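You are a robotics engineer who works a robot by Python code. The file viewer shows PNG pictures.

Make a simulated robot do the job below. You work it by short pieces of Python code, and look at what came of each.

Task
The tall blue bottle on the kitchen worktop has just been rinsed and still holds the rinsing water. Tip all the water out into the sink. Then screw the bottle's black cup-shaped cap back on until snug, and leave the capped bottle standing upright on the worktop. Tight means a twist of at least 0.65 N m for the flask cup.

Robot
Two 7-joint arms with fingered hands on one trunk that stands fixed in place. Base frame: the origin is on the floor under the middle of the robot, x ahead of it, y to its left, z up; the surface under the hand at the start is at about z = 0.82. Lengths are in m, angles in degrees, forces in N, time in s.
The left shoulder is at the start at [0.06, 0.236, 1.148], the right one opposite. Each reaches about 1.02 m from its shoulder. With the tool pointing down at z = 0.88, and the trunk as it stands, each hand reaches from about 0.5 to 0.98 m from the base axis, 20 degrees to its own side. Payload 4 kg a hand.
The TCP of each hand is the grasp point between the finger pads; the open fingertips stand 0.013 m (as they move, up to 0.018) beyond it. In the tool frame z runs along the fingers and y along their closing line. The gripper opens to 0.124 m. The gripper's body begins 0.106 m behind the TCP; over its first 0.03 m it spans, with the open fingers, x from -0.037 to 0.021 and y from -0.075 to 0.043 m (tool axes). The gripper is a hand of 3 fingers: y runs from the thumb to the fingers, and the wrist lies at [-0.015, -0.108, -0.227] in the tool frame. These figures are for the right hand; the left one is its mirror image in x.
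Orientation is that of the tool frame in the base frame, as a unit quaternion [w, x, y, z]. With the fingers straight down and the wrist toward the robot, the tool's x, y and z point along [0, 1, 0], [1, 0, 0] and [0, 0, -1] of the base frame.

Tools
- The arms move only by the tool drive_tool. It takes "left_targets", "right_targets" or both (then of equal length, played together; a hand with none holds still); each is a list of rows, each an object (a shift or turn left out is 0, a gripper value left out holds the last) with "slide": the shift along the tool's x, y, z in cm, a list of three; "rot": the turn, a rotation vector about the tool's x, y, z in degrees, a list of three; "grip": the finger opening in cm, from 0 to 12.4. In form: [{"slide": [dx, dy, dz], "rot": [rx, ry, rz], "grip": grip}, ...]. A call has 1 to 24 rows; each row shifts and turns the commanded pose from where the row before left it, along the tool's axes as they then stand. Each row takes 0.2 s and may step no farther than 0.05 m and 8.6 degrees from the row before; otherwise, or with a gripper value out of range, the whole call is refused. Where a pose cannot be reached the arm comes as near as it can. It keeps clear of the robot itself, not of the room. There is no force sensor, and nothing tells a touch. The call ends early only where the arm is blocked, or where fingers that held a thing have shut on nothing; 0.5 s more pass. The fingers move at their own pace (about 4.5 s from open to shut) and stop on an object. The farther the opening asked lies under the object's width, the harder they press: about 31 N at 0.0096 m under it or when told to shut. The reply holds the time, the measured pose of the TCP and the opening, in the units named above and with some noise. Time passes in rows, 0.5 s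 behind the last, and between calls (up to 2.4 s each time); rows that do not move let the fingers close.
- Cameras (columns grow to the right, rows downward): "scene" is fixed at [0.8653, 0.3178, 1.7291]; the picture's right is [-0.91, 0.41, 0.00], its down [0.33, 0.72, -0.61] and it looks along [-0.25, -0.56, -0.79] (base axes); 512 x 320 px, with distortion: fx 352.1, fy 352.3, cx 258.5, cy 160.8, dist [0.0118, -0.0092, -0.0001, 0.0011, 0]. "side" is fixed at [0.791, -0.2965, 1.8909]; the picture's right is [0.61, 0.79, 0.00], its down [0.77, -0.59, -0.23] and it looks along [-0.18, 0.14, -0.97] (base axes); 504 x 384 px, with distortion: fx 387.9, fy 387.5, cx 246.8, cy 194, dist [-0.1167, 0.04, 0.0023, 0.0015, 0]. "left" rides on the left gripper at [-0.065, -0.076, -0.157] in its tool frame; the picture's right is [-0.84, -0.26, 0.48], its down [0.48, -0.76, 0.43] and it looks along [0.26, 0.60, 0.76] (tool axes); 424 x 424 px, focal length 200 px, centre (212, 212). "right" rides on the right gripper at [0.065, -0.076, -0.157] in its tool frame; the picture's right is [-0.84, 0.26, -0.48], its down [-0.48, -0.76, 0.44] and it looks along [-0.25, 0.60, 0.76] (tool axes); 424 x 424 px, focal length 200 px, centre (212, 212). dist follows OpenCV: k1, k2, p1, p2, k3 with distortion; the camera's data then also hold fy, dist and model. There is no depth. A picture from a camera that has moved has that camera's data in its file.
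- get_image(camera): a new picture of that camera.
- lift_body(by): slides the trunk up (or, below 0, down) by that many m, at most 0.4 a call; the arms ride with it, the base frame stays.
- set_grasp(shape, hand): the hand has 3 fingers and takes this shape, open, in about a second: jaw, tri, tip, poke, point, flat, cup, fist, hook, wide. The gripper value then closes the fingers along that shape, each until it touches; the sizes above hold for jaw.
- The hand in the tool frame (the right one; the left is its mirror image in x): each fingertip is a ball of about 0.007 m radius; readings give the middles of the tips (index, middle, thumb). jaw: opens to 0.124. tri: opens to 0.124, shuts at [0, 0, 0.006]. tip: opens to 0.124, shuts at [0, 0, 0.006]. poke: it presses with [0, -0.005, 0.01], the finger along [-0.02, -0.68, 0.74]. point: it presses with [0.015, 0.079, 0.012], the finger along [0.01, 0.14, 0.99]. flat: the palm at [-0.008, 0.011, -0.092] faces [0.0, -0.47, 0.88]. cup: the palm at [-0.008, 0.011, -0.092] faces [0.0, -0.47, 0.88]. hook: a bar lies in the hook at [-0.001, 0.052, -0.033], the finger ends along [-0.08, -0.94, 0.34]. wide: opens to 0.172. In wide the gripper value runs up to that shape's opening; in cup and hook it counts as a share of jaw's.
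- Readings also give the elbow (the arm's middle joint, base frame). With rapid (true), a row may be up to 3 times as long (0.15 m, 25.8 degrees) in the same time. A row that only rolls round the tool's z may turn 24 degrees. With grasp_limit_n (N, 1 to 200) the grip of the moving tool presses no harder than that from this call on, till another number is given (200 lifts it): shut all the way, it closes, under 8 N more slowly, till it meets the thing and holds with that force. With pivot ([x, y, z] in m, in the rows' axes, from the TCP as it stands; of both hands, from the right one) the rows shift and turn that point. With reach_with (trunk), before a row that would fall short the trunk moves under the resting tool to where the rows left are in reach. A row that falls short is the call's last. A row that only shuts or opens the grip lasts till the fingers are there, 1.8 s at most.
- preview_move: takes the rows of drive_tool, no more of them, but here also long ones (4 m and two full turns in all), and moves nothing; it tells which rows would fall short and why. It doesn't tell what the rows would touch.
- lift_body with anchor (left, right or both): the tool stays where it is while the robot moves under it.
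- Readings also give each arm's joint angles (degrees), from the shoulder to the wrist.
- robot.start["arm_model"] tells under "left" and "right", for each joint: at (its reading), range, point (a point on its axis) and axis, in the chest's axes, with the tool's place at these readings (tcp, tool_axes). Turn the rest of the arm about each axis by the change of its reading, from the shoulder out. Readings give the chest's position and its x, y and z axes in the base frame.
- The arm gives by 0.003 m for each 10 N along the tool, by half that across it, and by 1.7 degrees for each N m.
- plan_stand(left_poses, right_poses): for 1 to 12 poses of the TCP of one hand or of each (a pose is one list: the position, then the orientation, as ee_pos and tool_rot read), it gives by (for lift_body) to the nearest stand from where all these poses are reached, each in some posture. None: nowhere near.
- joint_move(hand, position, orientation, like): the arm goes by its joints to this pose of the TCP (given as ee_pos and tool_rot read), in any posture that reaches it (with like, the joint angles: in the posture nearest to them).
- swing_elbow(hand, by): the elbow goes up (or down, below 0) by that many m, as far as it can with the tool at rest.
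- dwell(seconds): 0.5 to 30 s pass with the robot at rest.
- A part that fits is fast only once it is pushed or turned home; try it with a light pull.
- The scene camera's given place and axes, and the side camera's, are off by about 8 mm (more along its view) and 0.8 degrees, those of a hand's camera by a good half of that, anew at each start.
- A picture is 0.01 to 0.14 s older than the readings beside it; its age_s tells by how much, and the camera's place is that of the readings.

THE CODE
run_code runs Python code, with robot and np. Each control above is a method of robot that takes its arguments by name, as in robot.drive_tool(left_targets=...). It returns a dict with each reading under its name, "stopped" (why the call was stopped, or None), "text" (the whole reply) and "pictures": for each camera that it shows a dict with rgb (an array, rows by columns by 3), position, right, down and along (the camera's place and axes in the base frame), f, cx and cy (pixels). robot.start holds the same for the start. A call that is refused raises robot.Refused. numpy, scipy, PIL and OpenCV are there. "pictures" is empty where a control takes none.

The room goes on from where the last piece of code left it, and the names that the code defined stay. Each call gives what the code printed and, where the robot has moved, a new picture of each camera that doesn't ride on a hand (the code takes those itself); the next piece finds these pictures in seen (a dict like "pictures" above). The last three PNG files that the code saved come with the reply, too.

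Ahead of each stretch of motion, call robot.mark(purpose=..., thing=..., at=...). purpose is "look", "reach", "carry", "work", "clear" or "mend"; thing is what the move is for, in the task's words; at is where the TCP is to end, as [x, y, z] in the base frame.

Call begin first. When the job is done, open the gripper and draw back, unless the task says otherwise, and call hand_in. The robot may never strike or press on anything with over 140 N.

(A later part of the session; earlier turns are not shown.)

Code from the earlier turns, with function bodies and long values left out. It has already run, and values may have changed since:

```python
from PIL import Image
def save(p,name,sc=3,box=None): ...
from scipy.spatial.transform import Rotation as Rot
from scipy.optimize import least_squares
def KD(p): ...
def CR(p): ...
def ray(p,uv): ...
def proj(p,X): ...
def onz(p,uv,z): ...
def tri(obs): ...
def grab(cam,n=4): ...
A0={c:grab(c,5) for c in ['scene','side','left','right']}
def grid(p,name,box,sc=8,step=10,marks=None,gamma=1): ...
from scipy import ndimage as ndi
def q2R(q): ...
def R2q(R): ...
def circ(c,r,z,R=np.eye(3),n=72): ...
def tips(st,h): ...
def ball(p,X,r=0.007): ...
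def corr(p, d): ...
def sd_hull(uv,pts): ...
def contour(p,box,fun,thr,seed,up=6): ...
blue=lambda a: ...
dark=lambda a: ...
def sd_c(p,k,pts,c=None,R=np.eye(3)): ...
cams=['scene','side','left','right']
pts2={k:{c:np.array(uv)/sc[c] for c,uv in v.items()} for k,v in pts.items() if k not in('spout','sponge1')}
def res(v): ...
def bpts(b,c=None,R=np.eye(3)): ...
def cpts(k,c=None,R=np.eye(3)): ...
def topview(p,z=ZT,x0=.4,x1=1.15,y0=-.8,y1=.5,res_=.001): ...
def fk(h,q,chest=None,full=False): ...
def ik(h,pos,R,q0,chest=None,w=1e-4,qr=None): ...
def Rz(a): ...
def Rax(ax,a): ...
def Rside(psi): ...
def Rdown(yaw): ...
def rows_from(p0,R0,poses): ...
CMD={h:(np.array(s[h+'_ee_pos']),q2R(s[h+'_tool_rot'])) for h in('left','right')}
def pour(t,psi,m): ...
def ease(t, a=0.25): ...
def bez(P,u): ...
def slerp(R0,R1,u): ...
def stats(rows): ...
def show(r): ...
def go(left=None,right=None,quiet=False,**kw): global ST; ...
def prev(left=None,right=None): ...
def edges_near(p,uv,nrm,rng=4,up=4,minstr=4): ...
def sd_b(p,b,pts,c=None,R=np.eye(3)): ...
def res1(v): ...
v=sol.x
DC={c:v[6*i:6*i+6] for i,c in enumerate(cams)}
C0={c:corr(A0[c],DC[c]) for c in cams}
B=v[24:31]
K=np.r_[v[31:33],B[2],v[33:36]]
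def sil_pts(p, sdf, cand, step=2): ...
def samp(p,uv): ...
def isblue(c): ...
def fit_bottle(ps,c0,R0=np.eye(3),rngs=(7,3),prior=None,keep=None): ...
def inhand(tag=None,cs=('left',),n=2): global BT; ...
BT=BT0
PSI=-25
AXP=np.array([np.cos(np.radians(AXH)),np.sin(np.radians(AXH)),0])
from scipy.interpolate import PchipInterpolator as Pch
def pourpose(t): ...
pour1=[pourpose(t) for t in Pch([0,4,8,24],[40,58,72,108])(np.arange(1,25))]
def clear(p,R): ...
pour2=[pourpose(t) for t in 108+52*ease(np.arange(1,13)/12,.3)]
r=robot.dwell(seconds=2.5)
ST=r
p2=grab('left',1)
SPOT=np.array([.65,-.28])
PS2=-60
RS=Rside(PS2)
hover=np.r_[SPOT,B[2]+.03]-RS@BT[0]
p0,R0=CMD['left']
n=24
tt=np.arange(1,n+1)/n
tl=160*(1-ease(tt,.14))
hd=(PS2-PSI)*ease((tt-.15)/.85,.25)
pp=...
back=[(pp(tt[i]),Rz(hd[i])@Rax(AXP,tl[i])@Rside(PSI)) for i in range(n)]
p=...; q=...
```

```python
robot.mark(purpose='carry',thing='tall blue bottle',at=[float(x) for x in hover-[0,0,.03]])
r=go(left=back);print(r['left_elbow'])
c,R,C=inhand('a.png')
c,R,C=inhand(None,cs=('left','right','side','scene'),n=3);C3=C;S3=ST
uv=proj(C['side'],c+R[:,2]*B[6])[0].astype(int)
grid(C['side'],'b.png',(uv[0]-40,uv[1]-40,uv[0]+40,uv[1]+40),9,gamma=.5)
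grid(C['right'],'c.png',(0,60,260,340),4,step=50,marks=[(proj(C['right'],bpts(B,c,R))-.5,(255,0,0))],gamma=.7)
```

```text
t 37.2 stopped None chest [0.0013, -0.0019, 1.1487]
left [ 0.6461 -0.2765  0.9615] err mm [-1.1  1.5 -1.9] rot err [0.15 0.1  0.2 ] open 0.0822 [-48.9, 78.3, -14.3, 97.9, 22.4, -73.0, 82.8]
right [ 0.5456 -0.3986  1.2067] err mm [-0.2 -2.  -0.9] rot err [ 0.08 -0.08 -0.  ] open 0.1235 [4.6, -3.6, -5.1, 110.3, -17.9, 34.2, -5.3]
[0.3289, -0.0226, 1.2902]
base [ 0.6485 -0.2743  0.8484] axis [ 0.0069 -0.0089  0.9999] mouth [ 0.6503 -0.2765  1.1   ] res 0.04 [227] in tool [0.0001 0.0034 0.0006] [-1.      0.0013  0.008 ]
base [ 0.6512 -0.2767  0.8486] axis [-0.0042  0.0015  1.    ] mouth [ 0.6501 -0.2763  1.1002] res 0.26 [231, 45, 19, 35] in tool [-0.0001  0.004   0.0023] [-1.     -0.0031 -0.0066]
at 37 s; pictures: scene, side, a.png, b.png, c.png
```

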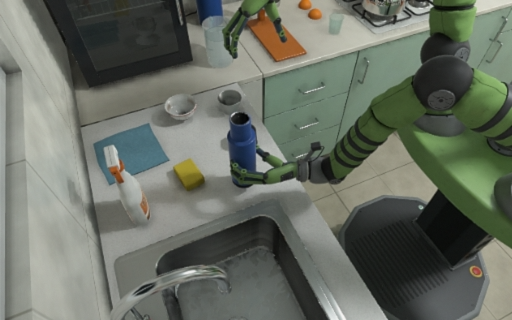

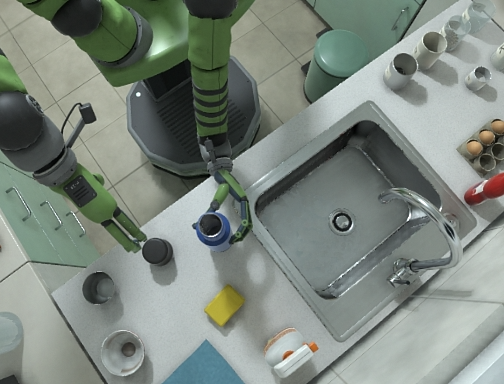

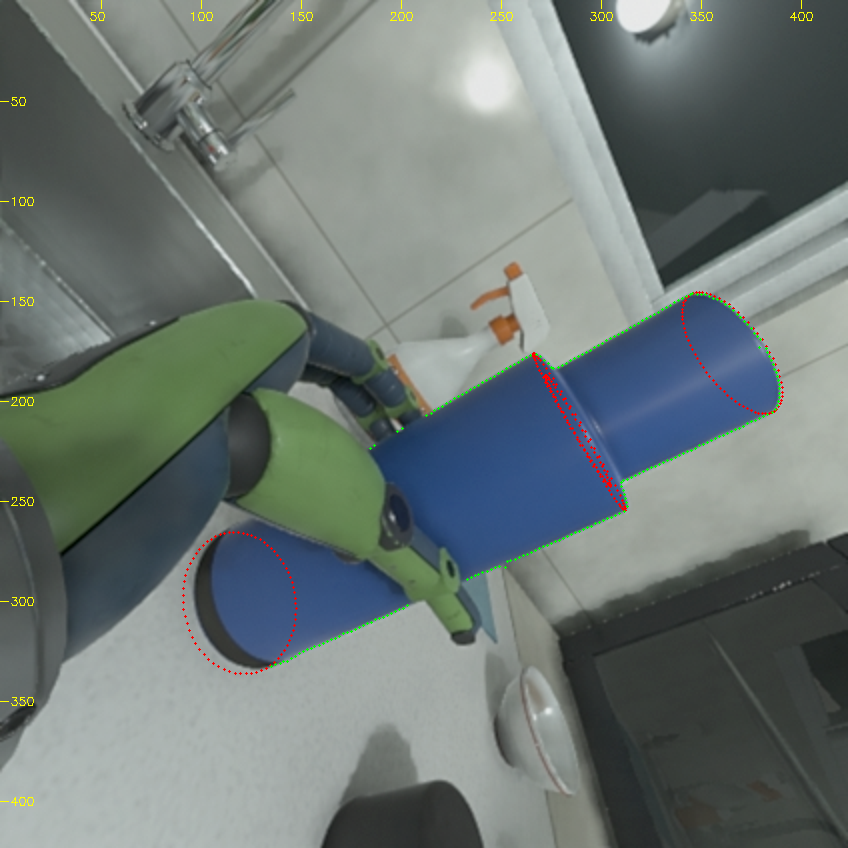

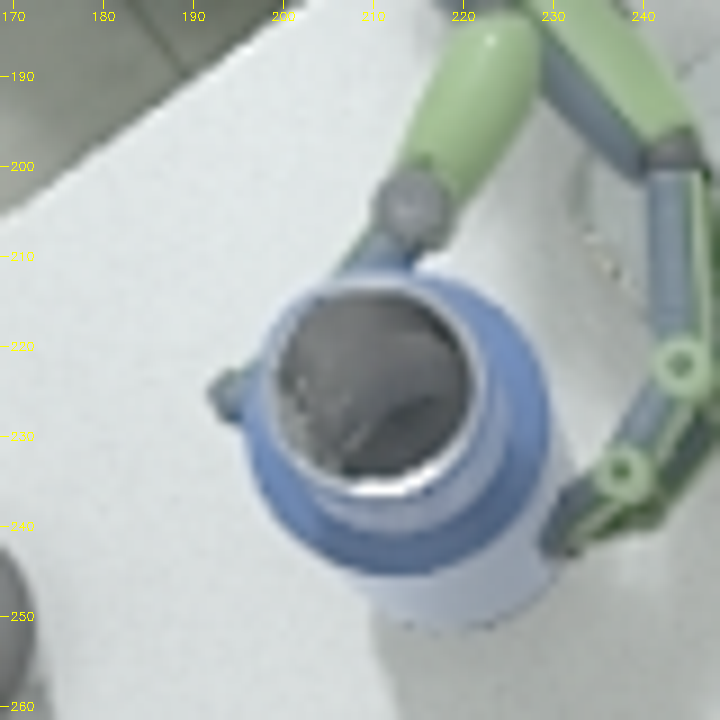

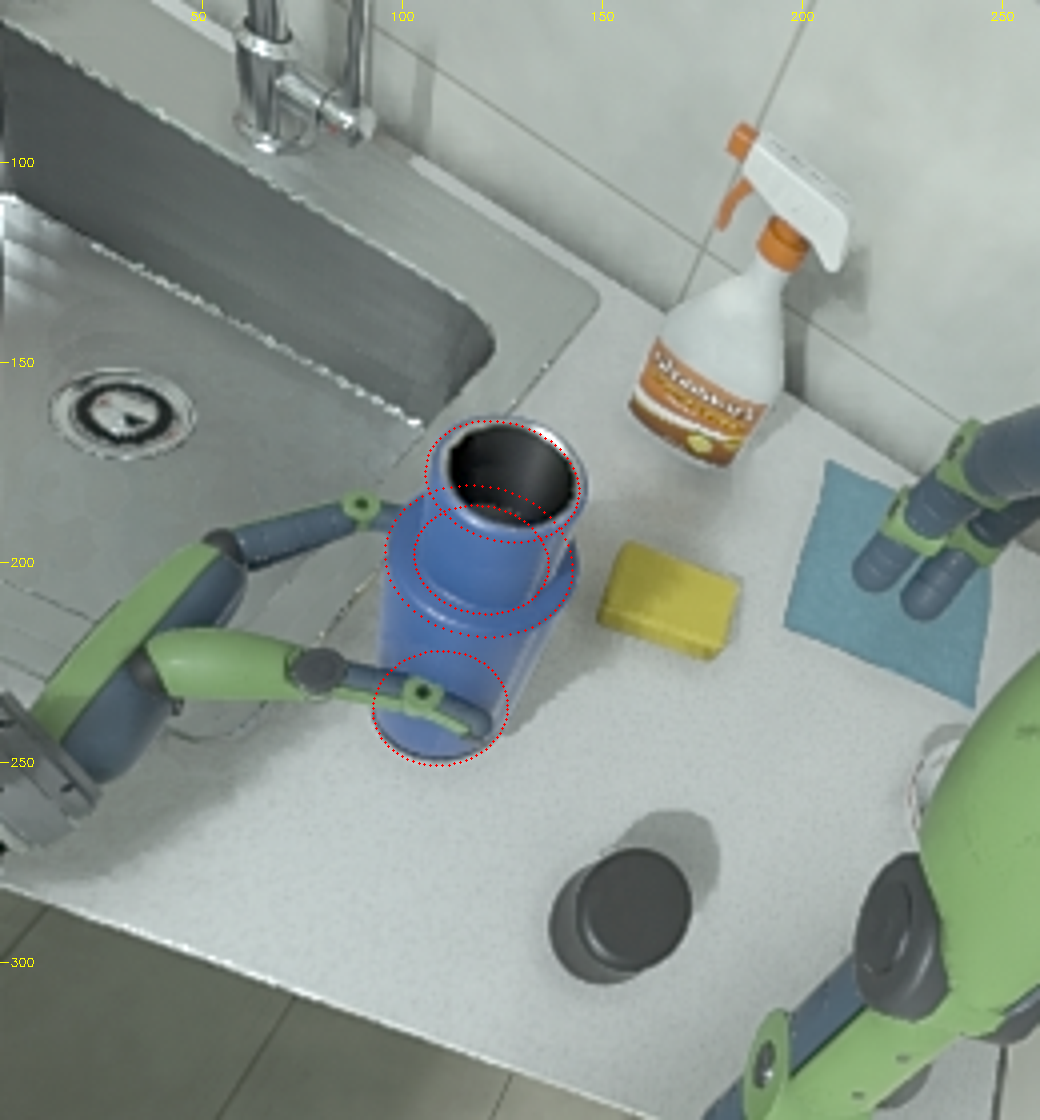

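```python
p0,R0=CMD['left'];pd=p0+[0,0,-.0295]
robot.mark(purpose='carry',thing='tall blue bottle',at=[float(x) for x in pd])
r=go(left=[(p0+(pd-p0)*u,R0) for u in(.15,.42,.68,.86,.96,1)])
c,R,C=inhand()
A4={k:grab(k,4) for k in cams};S4=r
c,R,C=inhand(None,cs=('left','right','side','scene'),n=2)
```

```text
t 38.6 stopped None chest [0.0013, -0.0019, 1.1487]
left [ 0.6462 -0.2774  0.9347] err mm [-1.   0.6  0.8] rot err [0.29 0.02 0.2 ] open 0.0823 [-47.8, 81.9, -13.9, 95.7, 22.1, -74.4, 83.0]
right [ 0.5456 -0.3986  1.2067] err mm [-0.2 -2.  -0.9] rot err [ 0.08 -0.08 -0.  ] open 0.1235 [4.6, -3.6, -5.1, 110.3, -17.9, 34.2, -5.3]
base [ 0.6493 -0.2741  0.8203] axis [ 0.0044 -0.007   1.    ] mouth [ 0.6504 -0.2759  1.072 ] res 0.04 [220] in tool [ 0.0014  0.0043 -0.0003] [-1.      0.0026  0.0037]
base [ 0.6513 -0.2761  0.8205] axis [-0.0035  0.0009  1.    ] mouth [ 0.6504 -0.2758  1.0722] res 0.23 [220, 40, 19, 32] in tool [0.0012 0.0048 0.0011] [-1.     -0.0003 -0.0071]
at 39 s; pictures: scene, side
```

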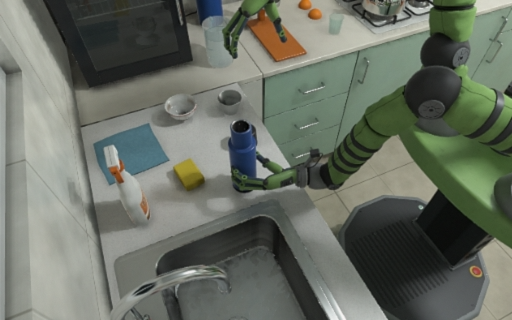

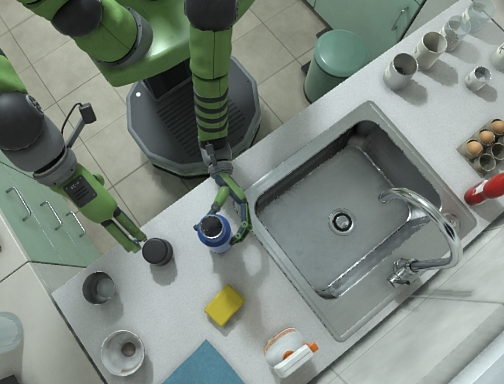

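```python
C4={k:corr(A4[k],DC[k]) for k in cams}
def mouth_edges(p,M,r=.0222,rng=3):
    uv=proj(p,circ(M,r,0,n=40));cen=uv.mean(0)
    for it in range(2):
        t=np.roll(uv,-1,0)-np.roll(uv,1,0);n=np.c_[t[:,1],-t[:,0]];n/=np.linalg.norm(n,axis=1)[:,None]
        if ((uv-uv.mean(0))*n).sum()<0:n=-n
        ss=np.arange(-rng*4,rng*4+1)/4;P=uv[:,None]+n[:,None]*ss[None,:,None]-.5
        prof=ndi.map_coordinates(np.minimum(p['rgb'].astype(float).max(2),150),[P[...,1],P[...,0]],order=3)
        g=ndi.gaussian_filter1d(prof,1.5,axis=1,order=1);d=ss[g.argmax(1)];e=uv+n*d[:,None]
        uv=uv+np.linalg.lstsq(n,d,rcond=None)[0];rng=1.5
    return e
M0=B[:3]+[0,0,B[6]];M4=c+R[:,2]*B[6]
ME0={k:mouth_edges(C0[k],M0,rng=2) for k in cams};ME4={k:mouth_edges(C4[k],M4,rng=3.5 if k=='right' else 2) for k in('scene','side','right')}
_,_,E4,_=fit_bottle([C4[k] for k in cams],c,R);E4=dict(zip(cams,E4))
cl=contour(A4['left'],(150,360,290,424),dark,-95,(215,412));cl=cl[cl[:,1]<418]
ims=[]
for Cs,ME in((C0,ME0),(C4,ME4)):
    row=[]
    for k in('scene','side','right'):
        u0=ME[k].mean(0).astype(int);row.append(grid(Cs[k],None,(u0[0]-25,u0[1]-25,u0[0]+25,u0[1]+25),8,step=0,marks=[(ME[k]-.5,(0,255,0))],gamma=.7))
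    ims.append(np.hstack(row))
Image.fromarray(np.vstack(ims)).save('a.png')
grid(C4['left'],'b.png',(80,250,330,424),5,step=50,marks=[(cl-.5,(0,255,0)),(proj(C4['left'],cpts(K))-.5,(255,0,0))],gamma=.7)
```

```text
at 39 s; pictures: a.png, b.png
```

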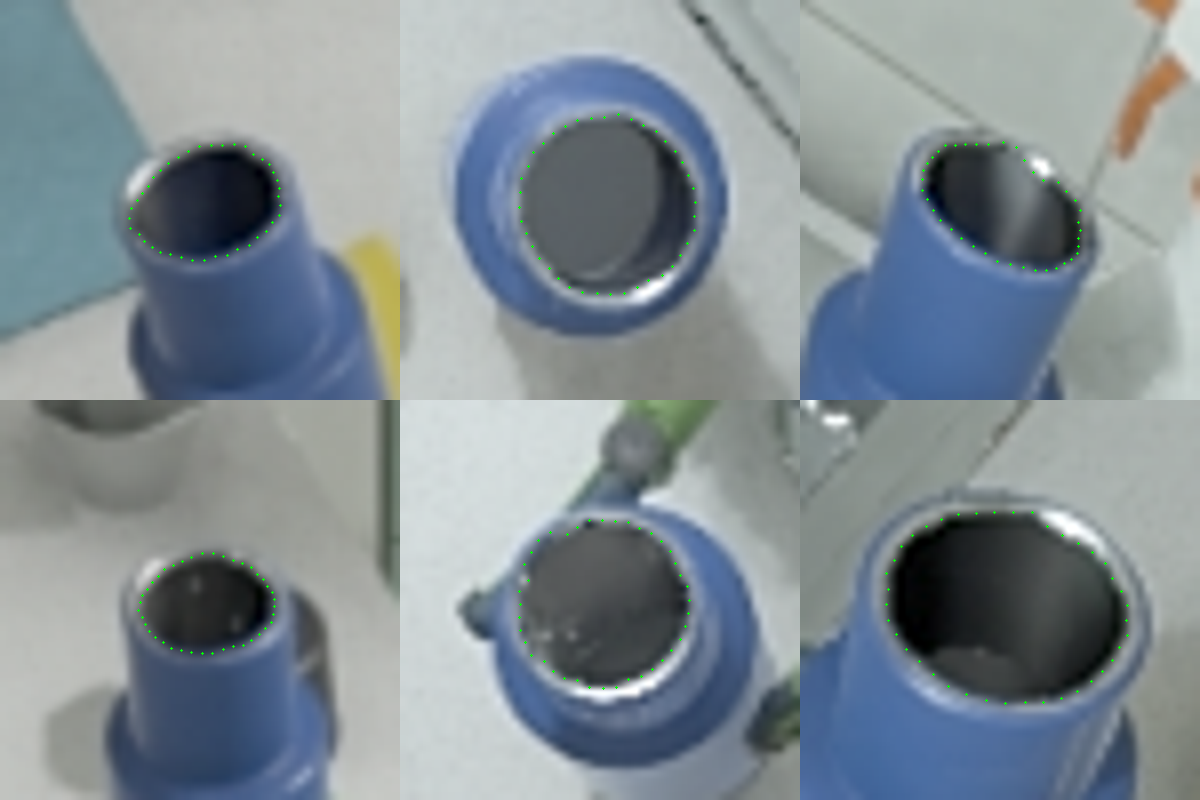

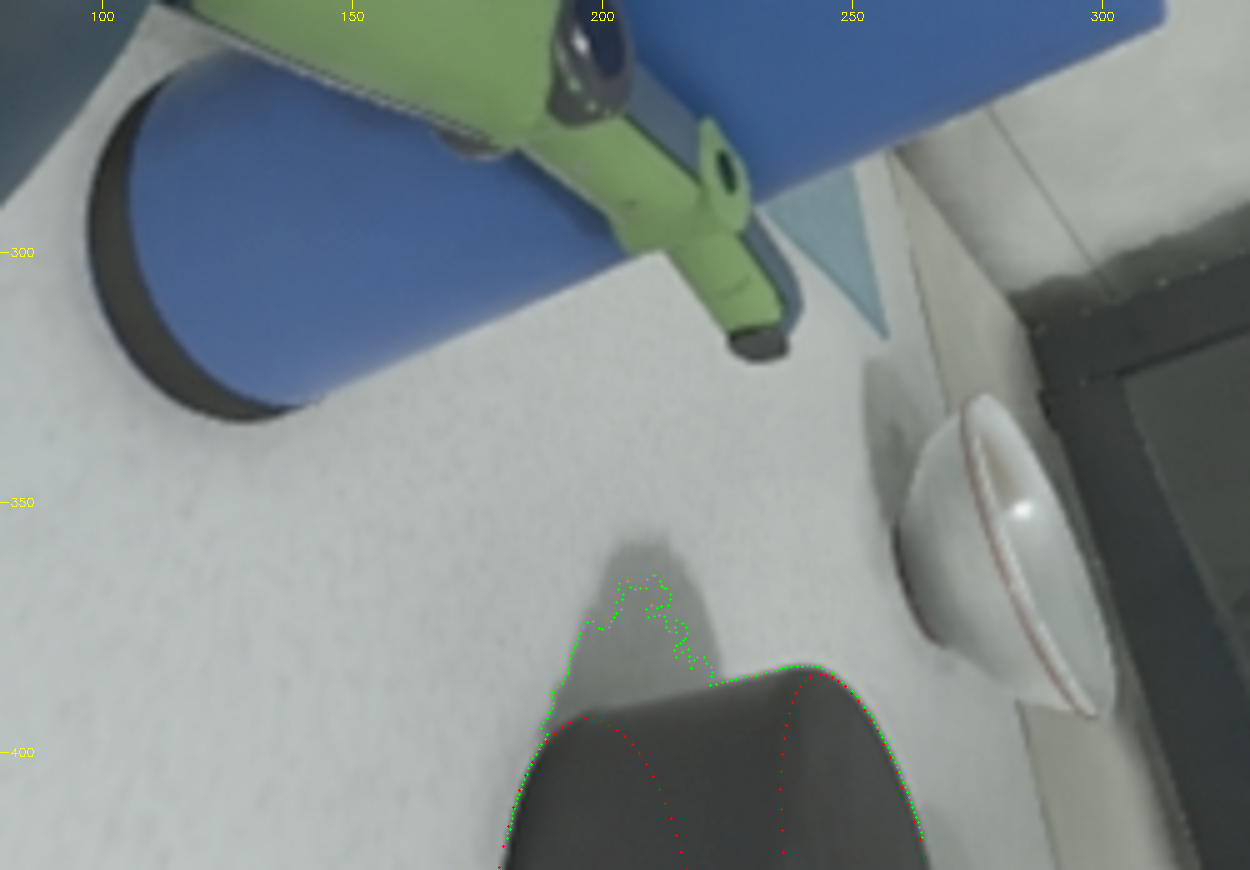

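```python
cl=contour(A4['left'],(150,360,290,424),dark,-65,(215,412));cl=cl[cl[:,1]<418]
def sd_b(p,b,pts,c=None,R=np.eye(3)):
    x,y,z0,rb,hs,rn,ht=b
    if c is None:c=[x,y,z0]
    d1=sd_hull(proj(p,np.r_[circ(c,rb-.0035,0,R),circ(c,rb,0.005,R),circ(c,rb,hs-.001,R),circ(c,rb-.001,hs,R),circ(c,rn,hs+.004,R)]),pts)
    d2=sd_hull(proj(p,np.r_[circ(c,rn,hs,R),circ(c,rn,ht-.001,R),circ(c,rn-.001,ht,R)]),pts)
    return np.minimum(d1,d2)
def res2(w):
    v=w[:36];b=v[24:31];k=np.r_[v[31:33],b[2],v[33:36]];ri=w[36];c=w[37:40];R=Rot.from_rotvec([w[40],w[41],0]).as_matrix()
    D={n:v[6*i:6*i+6] for i,n in enumerate(cams)}
    o=[res1(v),[(c[2]-b[2])/.0007,w[40]/.004,w[41]/.004]]
    for n in cams:
        p0=corr(A0[n],D[n]);p4=corr(A4[n],D[n])
        o.append(sd_hull(proj(p0,circ(b[:3],ri,b[6]-.0005)),ME0[n])/.5)
        if n in ME4:o.append(sd_hull(proj(p4,circ(c,ri,b[6]-.0005,R)),ME4[n])/.5)
        o.append(sd_b(p4,b,E4[n],c,R)/.7)
        if n=='left':o.append(sd_c(p4,k,cl)/1.)
    return np.concatenate(o)
so=least_squares(res2,np.r_[v,.022,c,0,0],loss='cauchy',x_scale=.005,max_nfev=40);w=so.x;v=w[:36]
print(v[:24].reshape(4,6)*[1000,1000,1000,57.3,57.3,57.3]);print(v[24:31],v[31:],w[36:],so.cost,len(so.fun))
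DC={n:v[6*i:6*i+6] for i,n in enumerate(cams)};B=v[24:31];K=np.r_[v[31:33],B[2],v[33:36]];BC=w[37:40]
YAW0=140
capg=np.r_[K[:2],K[2]+K[5]-.009]
p0,R0=CMD['right']
way=[(p0+(capg+[0,0,.05]-p0)*u,Rdown(YAW0*u)) for u in(.33,.66,1)]+[(capg,Rdown(YAW0)),(capg+[0,0,.25],Rdown(YAW0)),(np.r_[BC[:2],1.15],Rdown(YAW0))]+[(np.r_[BC[:2],1.07],Rdown(y)) for y in range(140,-171,-30)]
prev(right=way)
```

```text
[[ 5.0917  5.0457  4.699  -0.651   0.7246  0.0082]
 [ 7.3919 -4.4223 13.9573  0.2233  0.0987 -0.101 ]
 [ 1.9012 -0.4797 -4.3997  0.1518  0.1232  0.0013]
 [-4.1526 -2.087  -0.8192 -0.1234 -0.2572  0.2496]]
[ 0.844  -0.2635  0.8197  0.0369  0.1912  0.0265  0.2523] [ 0.5827 -0.4291  0.0368  0.0335  0.0642] [ 0.0219  0.652  -0.2758  0.8204  0.0034  0.0011] 361.610901299499 2157
[(17, np.float64(25.0), np.float64(47.6))]
every row is in reach
right fingertips at the last pose, as now bent (base frame): [[0.589, -0.307, 1.066], [0.583, -0.291, 1.066], [0.716, -0.252, 1.07]]
at 39 s; pictures: scene, side
```

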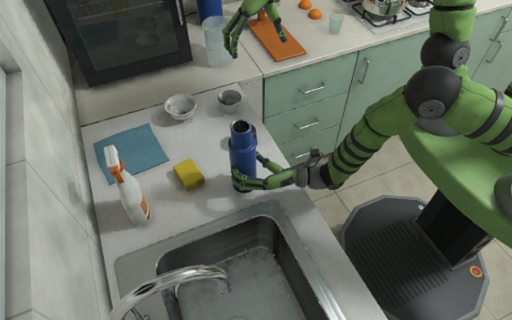

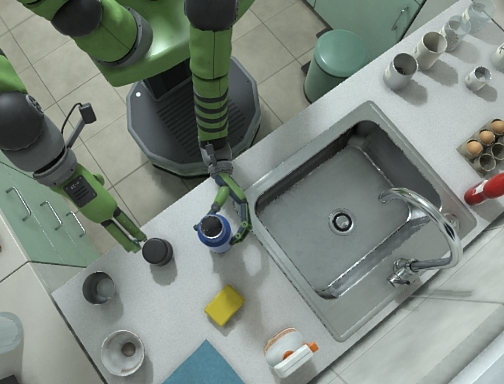

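```python
for Y0,Y1 in[(150,-170),(160,-180),(170,-180)]:
    way=[(p0+(capg+[0,0,.05]-p0)*u,Rdown(Y0*u)) for u in(.33,.66,1)]+[(capg,Rdown(Y0)),(capg+[0,0,.25],Rdown(Y0)),(np.r_[BC[:2],1.15],Rdown(Y0))]+[(np.r_[BC[:2],1.07],Rdown(y)) for y in np.linspace(Y0,Y1,18)]
    print(Y0,Y1);prev(right=way)
```

```text
150 -170
[(24, np.float64(25.0), np.float64(51.0))]
right hand would fall short: row 19 (row 19: the arm would meet the other arm; short by 0.001 m and 12.0 degrees; another posture of the arm reaches the last pose; with reach_with the robot looks for a place from which the rows are in reach)
right fingertips at the last pose, as now bent (base frame): [[0.584, -0.295, 1.066], [0.581, -0.279, 1.066], [0.719, -0.263, 1.07]]
160 -180
[(24, np.float64(25.0), np.float64(54.4))]
right hand would fall short: row 6, 18 (row 6: joint 6 at its end (1 is at the shoulder); short by 0.058 m and 0.0 degrees; another posture of the arm reaches the last pose; with reach_with the robot looks for a place from which the rows are in reach)
right fingertips at the last pose, as now bent (base frame): [[0.582, -0.283, 1.066], [0.582, -0.266, 1.066], [0.72, -0.275, 1.07]]
170 -180
[(24, np.float64(25.0), np.float64(57.8))]
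right hand would fall short: row 6 (row 6: joint 6, 7 at its end (1 is at the shoulder); short by 0.063 m and 0.0 degrees; another posture of the arm reaches the last pose; with reach_with the robot looks for a place from which the rows are in reach)
right fingertips at the last pose, as now bent (base frame): [[0.582, -0.283, 1.066], [0.582, -0.266, 1.066], [0.72, -0.276, 1.07]]
at 39 s; pictures: scene, side
```

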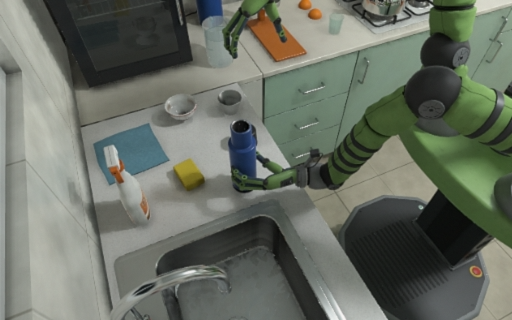

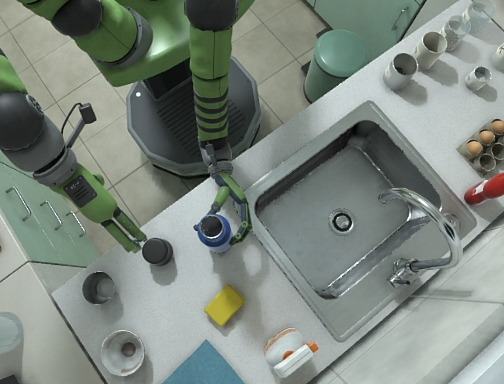

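```python
YAW0=140;RC=Rdown(YAW0)
capg=np.r_[K[:2],K[2]+K[5]-.008]-RC[:,1]*.003
p0,R0=CMD['right'];n=23;tt=np.arange(1,n+1)/n
Ps=bez([p0,capg+[0,0,.22],capg+[0,0,.12],capg],ease(tt,.3))
path=[(Ps[i],slerp(R0,RC,ease((i+1)/20,.16)),10.2 if i>=12 else None) for i in range(n)]
if prev(right=path):
    robot.mark(purpose='reach',thing='black cup-shaped cap',at=[float(x) for x in capg])
    r=go(right=path);print(r['right_elbow'],r['right_fingertips'])
    A5={k:grab(k,3) for k in cams};C5={k:corr(A5[k],DC[k]) for k in cams};S5=r
    grid(C5['right'],'a.png',(0,0,424,424),2,step=50,marks=[(proj(C5['right'],np.r_[cpts(K),bpts(B,BC)])-.5,(255,0,0))],gamma=.7)
    grid(C5['left'],'b.png',(140,270,424,424),4,step=50,marks=[(proj(C5['left'],cpts(K))-.5,(255,0,0))]+[(ball(C5['left'],X)-.5,(255,255,0)) for X in tips(r,'right')],gamma=.7)
```

```text
[(23, np.float64(2.11), np.float64(8.33))]
every row is in reach
right fingertips at the last pose, as now bent (base frame): [[0.526, -0.392, 0.872], [0.537, -0.379, 0.872], [0.637, -0.475, 0.875]]
t 44.3 stopped None chest [0.0031, -0.0027, 1.1493]
left [ 0.6462 -0.2773  0.9345] err mm [-1.   0.7  0.6] rot err [0.37 0.16 0.2 ] open 0.0823 [-47.8, 81.8, -13.9, 95.8, 22.1, -74.6, 83.0]
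right [ 0.584  -0.43    0.8759] err mm [-1.  1.  0.] rot err [ 0.19 -0.42 -0.31] open 0.1006 [21.8, 50.5, -0.9, 73.7, -4.6, 82.8, -155.9]
[0.3672, -0.4299, 1.3141] [[0.0087, 0.0582, 0.0043], [-0.0089, 0.0584, 0.0044], [-0.0008, -0.059, 0.0042]]
at 44 s; pictures: scene, side, a.png, b.png
```

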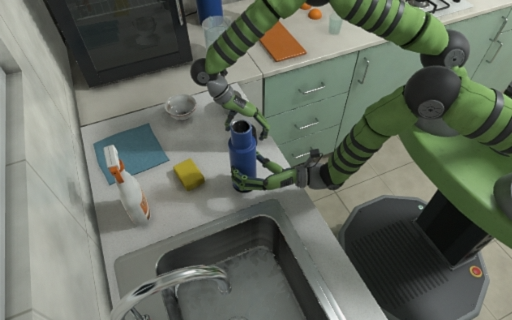

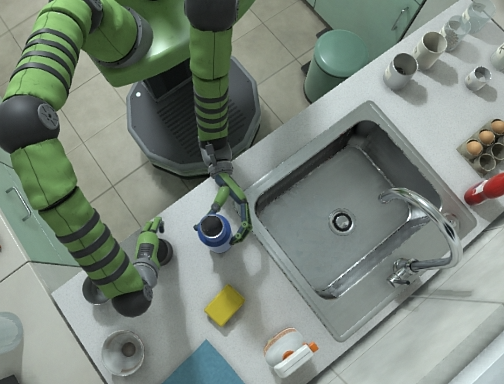

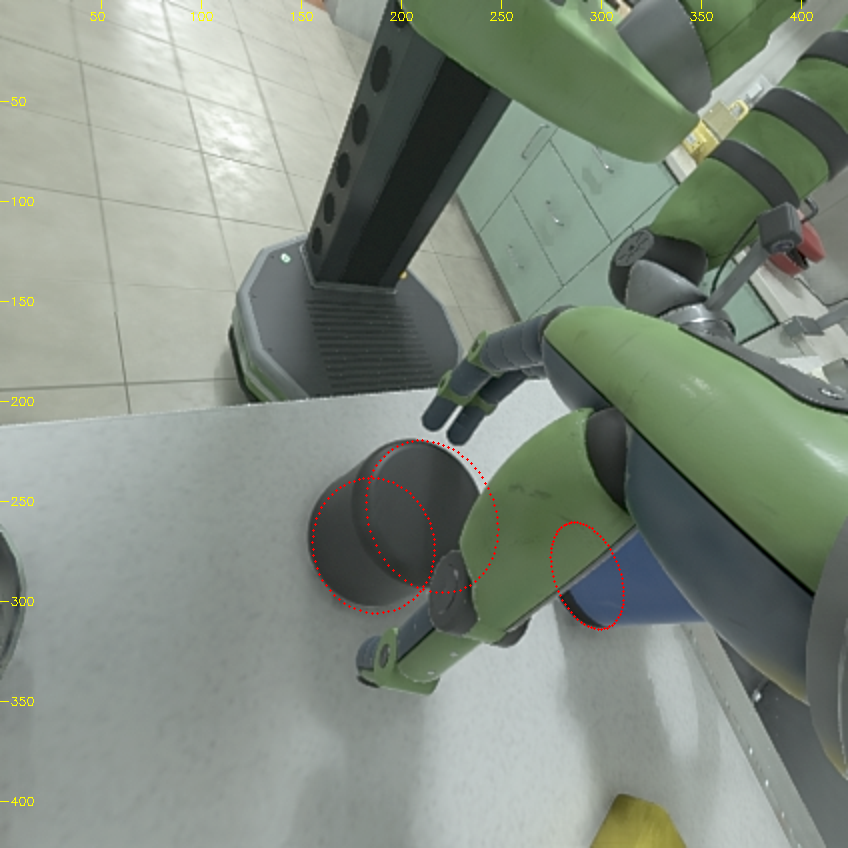

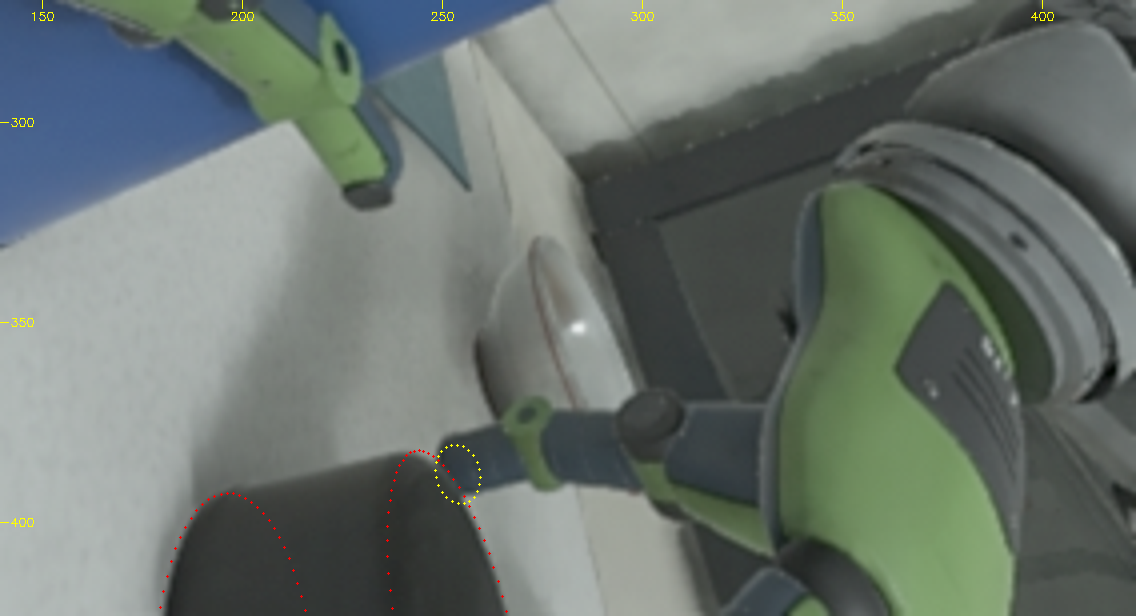

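```python
def sd_c(p,k,pts,c=None,R=np.eye(3)):
    x,y,z0,r0,r1,h=k
    if c is None:c=[x,y,z0]
    return sd_hull(proj(p,np.r_[circ(c,r0,0,R),circ(c,r1,h-.004,R),circ(c,r1-.0012,h-.0012,R),circ(c,r1-.004,h,R)]),pts)
def cap_edges(p,c,R,rng,thr=25):
    uv,n=sil_pts(p,lambda q:sd_c(p,K,q,c,R),proj(p,cpts(K,c,R)))
    e,ok=edges_near(p,uv,n,rng);i=samp(p,e-2.5*n);o=samp(p,e+2.5*n)
    ok&=(i.mean(1)<95)&(abs(i[:,1]-i[:,2])<8)&(abs(i[:,0]-i[:,2])<11)&(o.max(1)>i.max(1)+thr)&((o[:,1]-o[:,2])<20)
    H,W=p['rgb'].shape[:2];ok&=(e[:,0]>4)&(e[:,1]>4)&(e[:,0]<W-4)&(e[:,1]<H-4)
    return e[ok]
ec5=cap_edges(C5['right'],K[:3],np.eye(3),6)
p=C5['right'];uv,n=sil_pts(p,lambda q:sd_b(p,B,q,BC),proj(p,bpts(B,BC)));k=(uv[:,1]>297)&(uv[:,0]<348);e,ok=edges_near(p,uv[k],n[k],3);eb5=e[ok]
def res3(w):
    v=w[:36];b=v[24:31];k=np.r_[v[31:33],b[2],v[33:36]];c=w[37:40];R=Rot.from_rotvec([w[40],w[41],0]).as_matrix()
    p=corr(A5['right'],v[18:24])
    ob=[(p,np.array([285.5,258])/2),(corr(A0['scene'],v[:6]),pts2['led']['scene']),(corr(A0['side'],v[6:12]),pts2['led']['side'])]
    X,_=tri(ob)
    return np.r_[res2(w),sd_c(p,k,ec5)/.6,sd_b(p,b,eb5,c,R)/.6,np.concatenate([(proj(q,X)[0]-u)/.5 for q,u in ob])]
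so=least_squares(res3,w,loss='soft_l1',x_scale=.005,max_nfev=15)
so=least_squares(res3,so.x,loss='cauchy',x_scale=.005,max_nfev=25);w=so.x;v=w[:36]
print(v[:24].reshape(4,6)*[1000,1000,1000,57.3,57.3,57.3]);print(v[24:31],v[31:],w[36:],so.cost,len(so.fun))
DC={n:v[6*i:6*i+6] for i,n in enumerate(cams)};B=v[24:31];K=np.r_[v[31:33],B[2],v[33:36]];BC=w[37:40]
C5={k:corr(A5[k],DC[k]) for k in cams}
RR=q2R(S5['right_tool_rot']);pR=np.array(S5['right_ee_pos']);print('cap top in tool',RR.T@(K[:3]+[0,0,K[5]]-pR))
grid(C5['right'],'a.png',(140,180,360,360),5,step=50,marks=[(proj(C5['right'],np.r_[cpts(K),bpts(B,BC)])-.5,(255,0,0)),(np.r_[ec5,eb5]-.5,(0,255,0))]+[(ball(C5['right'],X)-.5,(255,255,0)) for X in tips(S5,'right')],gamma=.7)
```

```text
[[ 4.885   2.5117  2.9574 -0.5222  0.611   0.1237]
 [ 8.1365 -4.9018 11.7599  0.1463  0.2061 -0.1052]
 [ 0.651  -0.5637 -7.3634  0.3731  0.1016 -0.0773]
 [-1.9738 -2.8148 -3.5384  0.1202 -0.0332  0.415 ]]
[ 0.8426 -0.2635  0.817   0.0373  0.1935  0.0268  0.2552] [ 0.58   -0.43    0.0367  0.034   0.0654] [ 0.022   0.6511 -0.2762  0.8178  0.0014 -0.0006] 394.43230049535475 2273
cap top in tool [ 0.0026  0.003  -0.0065]
at 44 s; pictures: a.png
```

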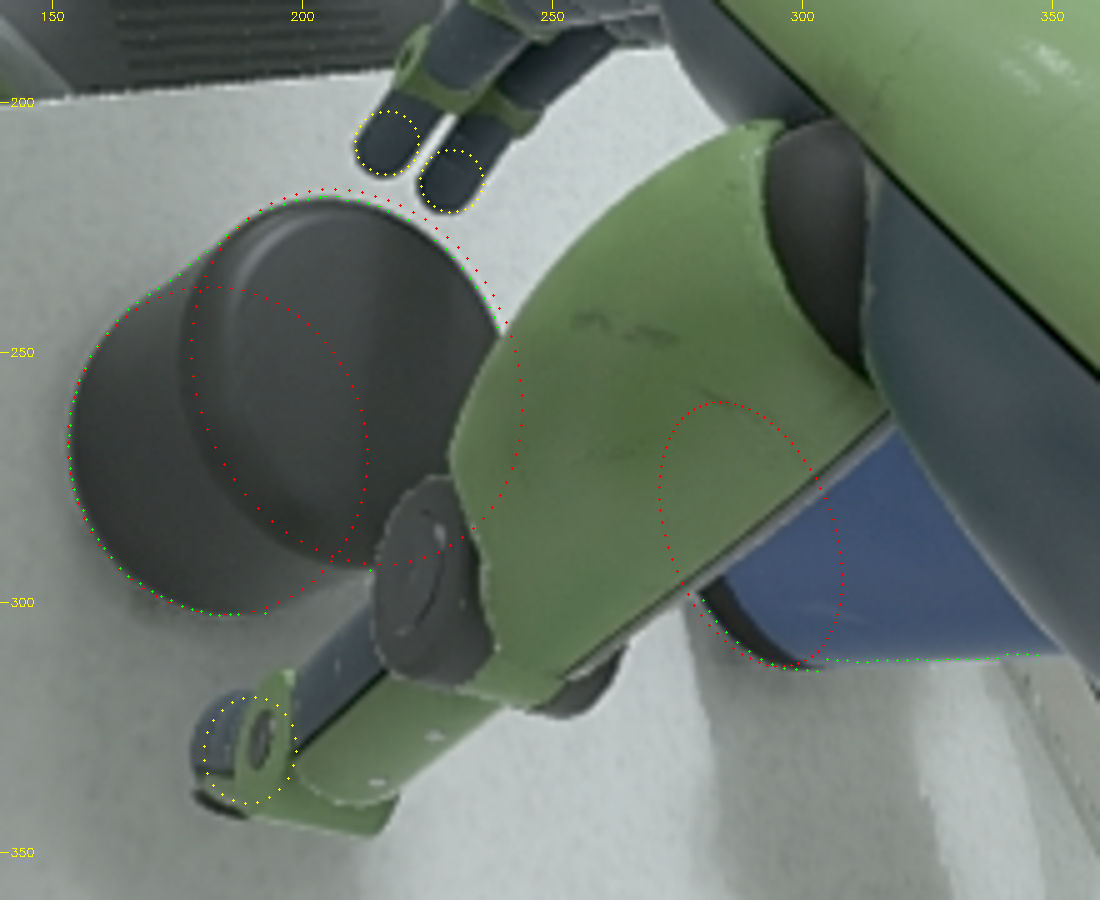

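```python
capg2=capg+RC@np.array([.0023,0,.003])
robot.mark(purpose='reach',thing='black cup-shaped cap',at=[float(x) for x in capg2])
r=go(right=[(capg2,RC,8.5),(capg2,RC,0)]);print(r['right_fingertips'])
def fit_cap(ps,c0,R0,rngs=(6,3),prior=(.006,.006,.006,.08,.08)):
    x=np.zeros(5);hh=np.array([0,0,K[5]-.01])
    def pose(x):
        R=R0@Rot.from_rotvec([x[3],x[4],0]).as_matrix();return c0+R0@hh+x[:3]-R@hh,R
    for rng in rngs:
        E=[cap_edges(p,*pose(x),rng if np.linalg.norm(p['position']-c0)<.45 else 2) for p in ps]
        def f(x):
            c,R=pose(x);return np.concatenate([sd_c(p,K,e,c,R)/.5 for p,e in zip(ps,E) if len(e)]+[x/np.array(prior)])
        so=least_squares(f,x,loss='soft_l1',x_scale=.003);so=least_squares(f,so.x,loss='cauchy',x_scale=.003);x=so.x
    return (*pose(x),E,np.median(abs(so.fun))*.5)
def capin(cs=('right',),n=3,tag=None):
    global CT
    C={k:corr(grab(k,n),DC[k]) for k in cs}
    RR=q2R(ST['right_tool_rot']);pR=np.array(ST['right_ee_pos'])
    c,R,E,m=fit_cap([C[k] for k in cs],pR+RR@CT[0],RR@CT[1]);CT=(RR.T@(c-pR),RR.T@R)
    print('rim',c,'axis',R[:,2],'top',c+R[:,2]*K[5],'res',round(m,2),[len(e) for e in E],'| tool: top',CT[0]+CT[1][:,2]*K[5],'rim',CT[0],'axis',CT[1][:,2])
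    if tag:
        ims=[]
        for k,e in zip(cs,E):
            u=proj(C[k],c+R[:,2]*.03)[0].astype(int);h,z=(75,4) if k in('left','right') else(30,10)
            ims.append(grid(C[k],None,(u[0]-h,u[1]-h,u[0]+h,u[1]+h),z,step=0,marks=[(proj(C[k],cpts(K,c,R))-.5,(255,0,0)),(e-.5,(0,255,0))],gamma=.7))
        if len(ims)==3:ims.append(ims[0]*0)
        Image.fromarray(np.hstack(ims) if len(ims)<3 else np.vstack([np.hstack(ims[:2]),np.hstack(ims[2:])])).save(tag)
    return c,R,C
RR=q2R(r['right_tool_rot']);CT=(RR.T@(K[:3]-r['right_ee_pos']),RR.T)
c,R,C=capin(('right','left'),tag='a.png')
```

```text
t 46.2 stopped None chest [0.003, -0.0026, 1.1494]
left [ 0.6462 -0.2774  0.9346] err mm [-1.   0.6  0.7] rot err [0.3  0.2  0.27] open 0.0823 [-47.8, 81.8, -13.8, 95.8, 22.1, -74.5, 83.1]
right [ 0.5818 -0.4319  0.8763] err mm [-1.7  0.9  3.4] rot err [ 0.19 -0.42 -0.31] open 0.0825 [21.9, 50.4, -0.9, 74.0, -4.6, 82.7, -156.0]
[[0.0078, 0.044, 0.0055], [-0.0087, 0.0438, 0.0048], [-0.001, -0.0455, 0.0068]]
rim [ 0.5782 -0.4282  0.818 ] axis [0.0048 0.0102 0.9999] top [ 0.5785 -0.4275  0.8834] res 0.38 [61, 47] | tool: top [-0.0013  0.0053 -0.0071] rim [-0.0001  0.0053  0.0583] axis [-0.0181 -0.0004 -0.9998]
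at 46 s; pictures: scene, side, a.png
```

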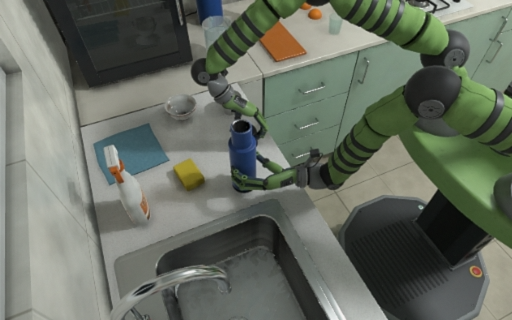

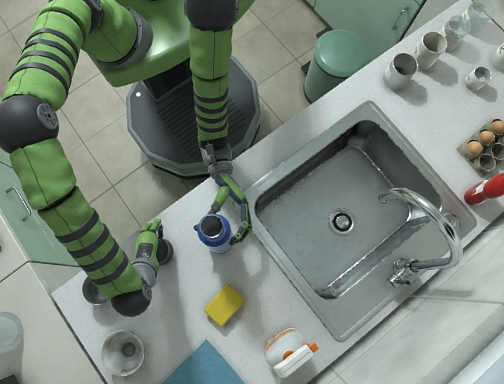

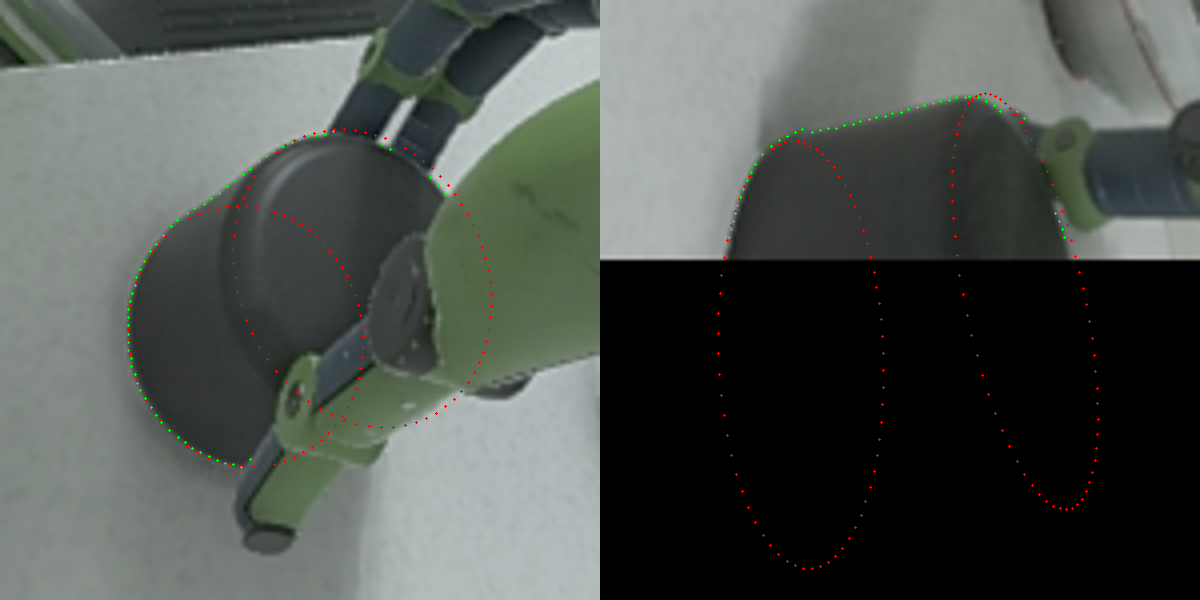

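```python
robot.mark(purpose='carry',thing='black cup-shaped cap',at=[.655,-.279,1.075])
p0=CMD['right'][0]
r=go(right=[(p0+[0,0,.045*u],RC) for u in ease(np.arange(1,6)/5,.45)]);print(r['right_fingertips'])
c,R,C=capin(('right','left'),tag='a.png')
```

```text
t 47.8 stopped None chest [0.0027, -0.0023, 1.1482]
left [ 0.6462 -0.2774  0.9344] err mm [-1.   0.6  0.5] rot err [0.37 0.16 0.2 ] open 0.0823 [-47.8, 81.7, -13.9, 95.9, 22.1, -74.5, 83.0]
right [ 0.584  -0.4314  0.9192] err mm [0.5 1.4 1.3] rot err [ 0.19 -0.42 -0.31] open 0.0828 [19.9, 46.6, -2.1, 74.3, -3.4, 86.2, -155.7]
[[0.0078, 0.044, 0.0055], [-0.0087, 0.0438, 0.0048], [-0.001, -0.044, 0.0067]]
rim [ 0.5788 -0.4289  0.8616] axis [0.0214 0.0113 0.9997] top [ 0.5802 -0.4281  0.9269] res 0.25 [58, 56] | tool: top [-0.0001  0.005  -0.0077] rim [0.0019 0.0058 0.0576] axis [-0.0297 -0.0123 -0.9995]
at 48 s; pictures: scene, side, a.png
```

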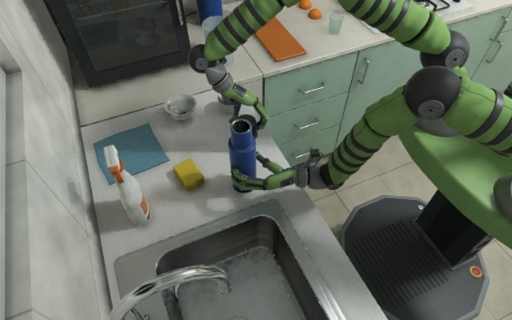

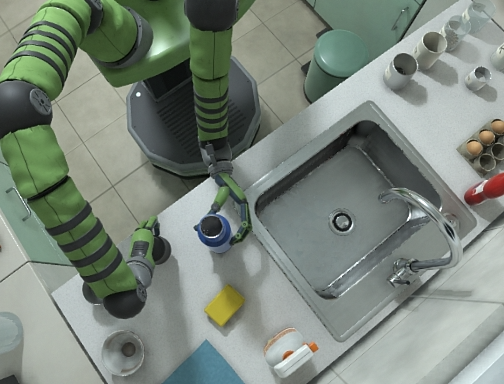

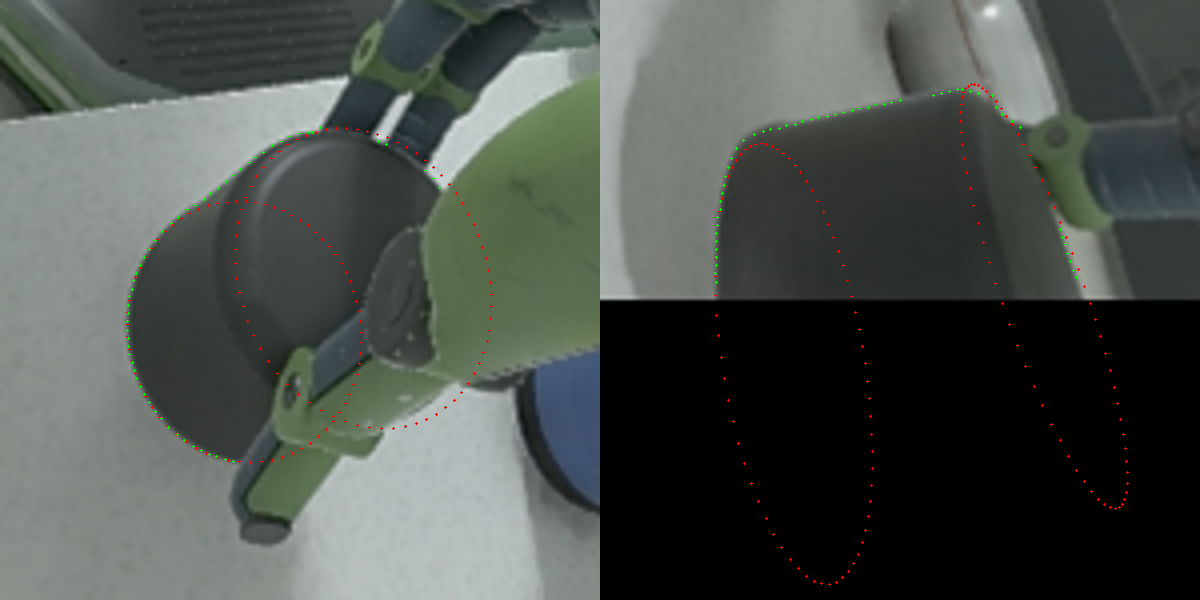

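```python
ZM=BC[2]+B[6]
ph=np.r_[BC[:2],ZM+.012]-RC@CT[0]
p0=CMD['right'][0];n=16;tt=np.arange(1,n+1)/n
Ps=bez([p0,p0+[0,0,.17],[.59,-.42,1.185],[ph[0]-.005,ph[1]-.015,1.175],ph],ease(tt,.3))
for p in Ps:
    rim=p+RC@CT[0];print(p,round(np.linalg.norm(rim[:2]-BC[:2]),3),round(rim[2]-ZM,3))
path=[(p,RC) for p in Ps]
if prev(right=path):
    r=go(right=path);print(r['right_fingertips'])
    c,R,C=capin(('right','left','scene','side'),tag='a.png');C6=C;S6=r
    cb_,Rb_,E,m=fit_bottle([C[k] for k in cams],BC,rngs=(3,2),prior=[.003,.003,.001,.004,.004]);print('bottle',cb_,Rb_[:,2],cb_+Rb_[:,2]*B[6],m)
    grid(C['left'],'b.png',(250,90,424,270),5,step=50,marks=[(proj(C['left'],np.r_[cpts(K,c,R),bpts(B,BC)])-.5,(255,0,0))],gamma=.7)
```

```text
[ 0.5835 -0.4328  0.9212] 0.171 -0.209
[ 0.5835 -0.4327  0.9313] 0.171 -0.199
[ 0.5836 -0.4326  0.9481] 0.171 -0.182
[ 0.5839 -0.432   0.9717] 0.17 -0.159
[ 0.5847 -0.4305  1.0018] 0.168 -0.129
[ 0.5863 -0.4272  1.0338] 0.165 -0.097
[ 0.5891 -0.4215  1.0655] 0.158 -0.065
[ 0.5938 -0.4119  1.0959] 0.148 -0.035
[ 0.601  -0.397   1.1235] 0.131 -0.007
[ 0.6114 -0.3757  1.1453] 0.107 0.015
[ 0.6241 -0.3492  1.1583] 0.078 0.028
[ 0.6369 -0.3223  1.1618] 0.048 0.031
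[ 0.6468 -0.3013  1.1584] 0.025 0.028
[ 0.6532 -0.2872  1.152 ] 0.009 0.021
[ 0.6561 -0.2802  1.1454] 0.002 0.015
[ 0.6568 -0.2785  1.1426] 0.0 0.012
[(16, np.float64(3.23), np.float64(0.0))]
every row is in reach
right fingertips at the last pose, as now bent (base frame): [[0.616, -0.256, 1.139], [0.627, -0.243, 1.139], [0.69, -0.305, 1.137]]
t 51.4 stopped None chest [0.0029, -0.0018, 1.1486]
left [ 0.6463 -0.2773  0.9344] err mm [-0.9  0.7  0.5] rot err [0.37 0.16 0.2 ] open 0.0823 [-47.8, 81.8, -13.9, 95.8, 22.2, -74.5, 83.0]
right [ 0.6561 -0.2787  1.1446] err mm [-0.7 -0.2  2. ] rot err [-0.01 -0.26 -0.2 ] open 0.083 [2.4, 45.3, 2.4, 51.5, 3.5, 110.4, -134.8]
[[0.0078, 0.044, 0.0055], [-0.0111, 0.0439, 0.0046], [0.0003, -0.0444, 0.0064]]
rim [ 0.651  -0.2782  1.088 ] axis [0.0118 0.1061 0.9943] top [ 0.6518 -0.2713  1.153 ] res 0.3 [44, 23, 42, 7] | tool: top [-0.0029  0.008  -0.0084] rim [0.0031 0.0044 0.0566] axis [-0.0914  0.056  -0.9942]
bottle [ 0.6509 -0.2756  0.8176] [-0.0041 -0.0008  1.    ] [ 0.6499 -0.2758  1.0728] 0.2233522029025229
at 51 s; pictures: scene, side, a.png, b.png
```

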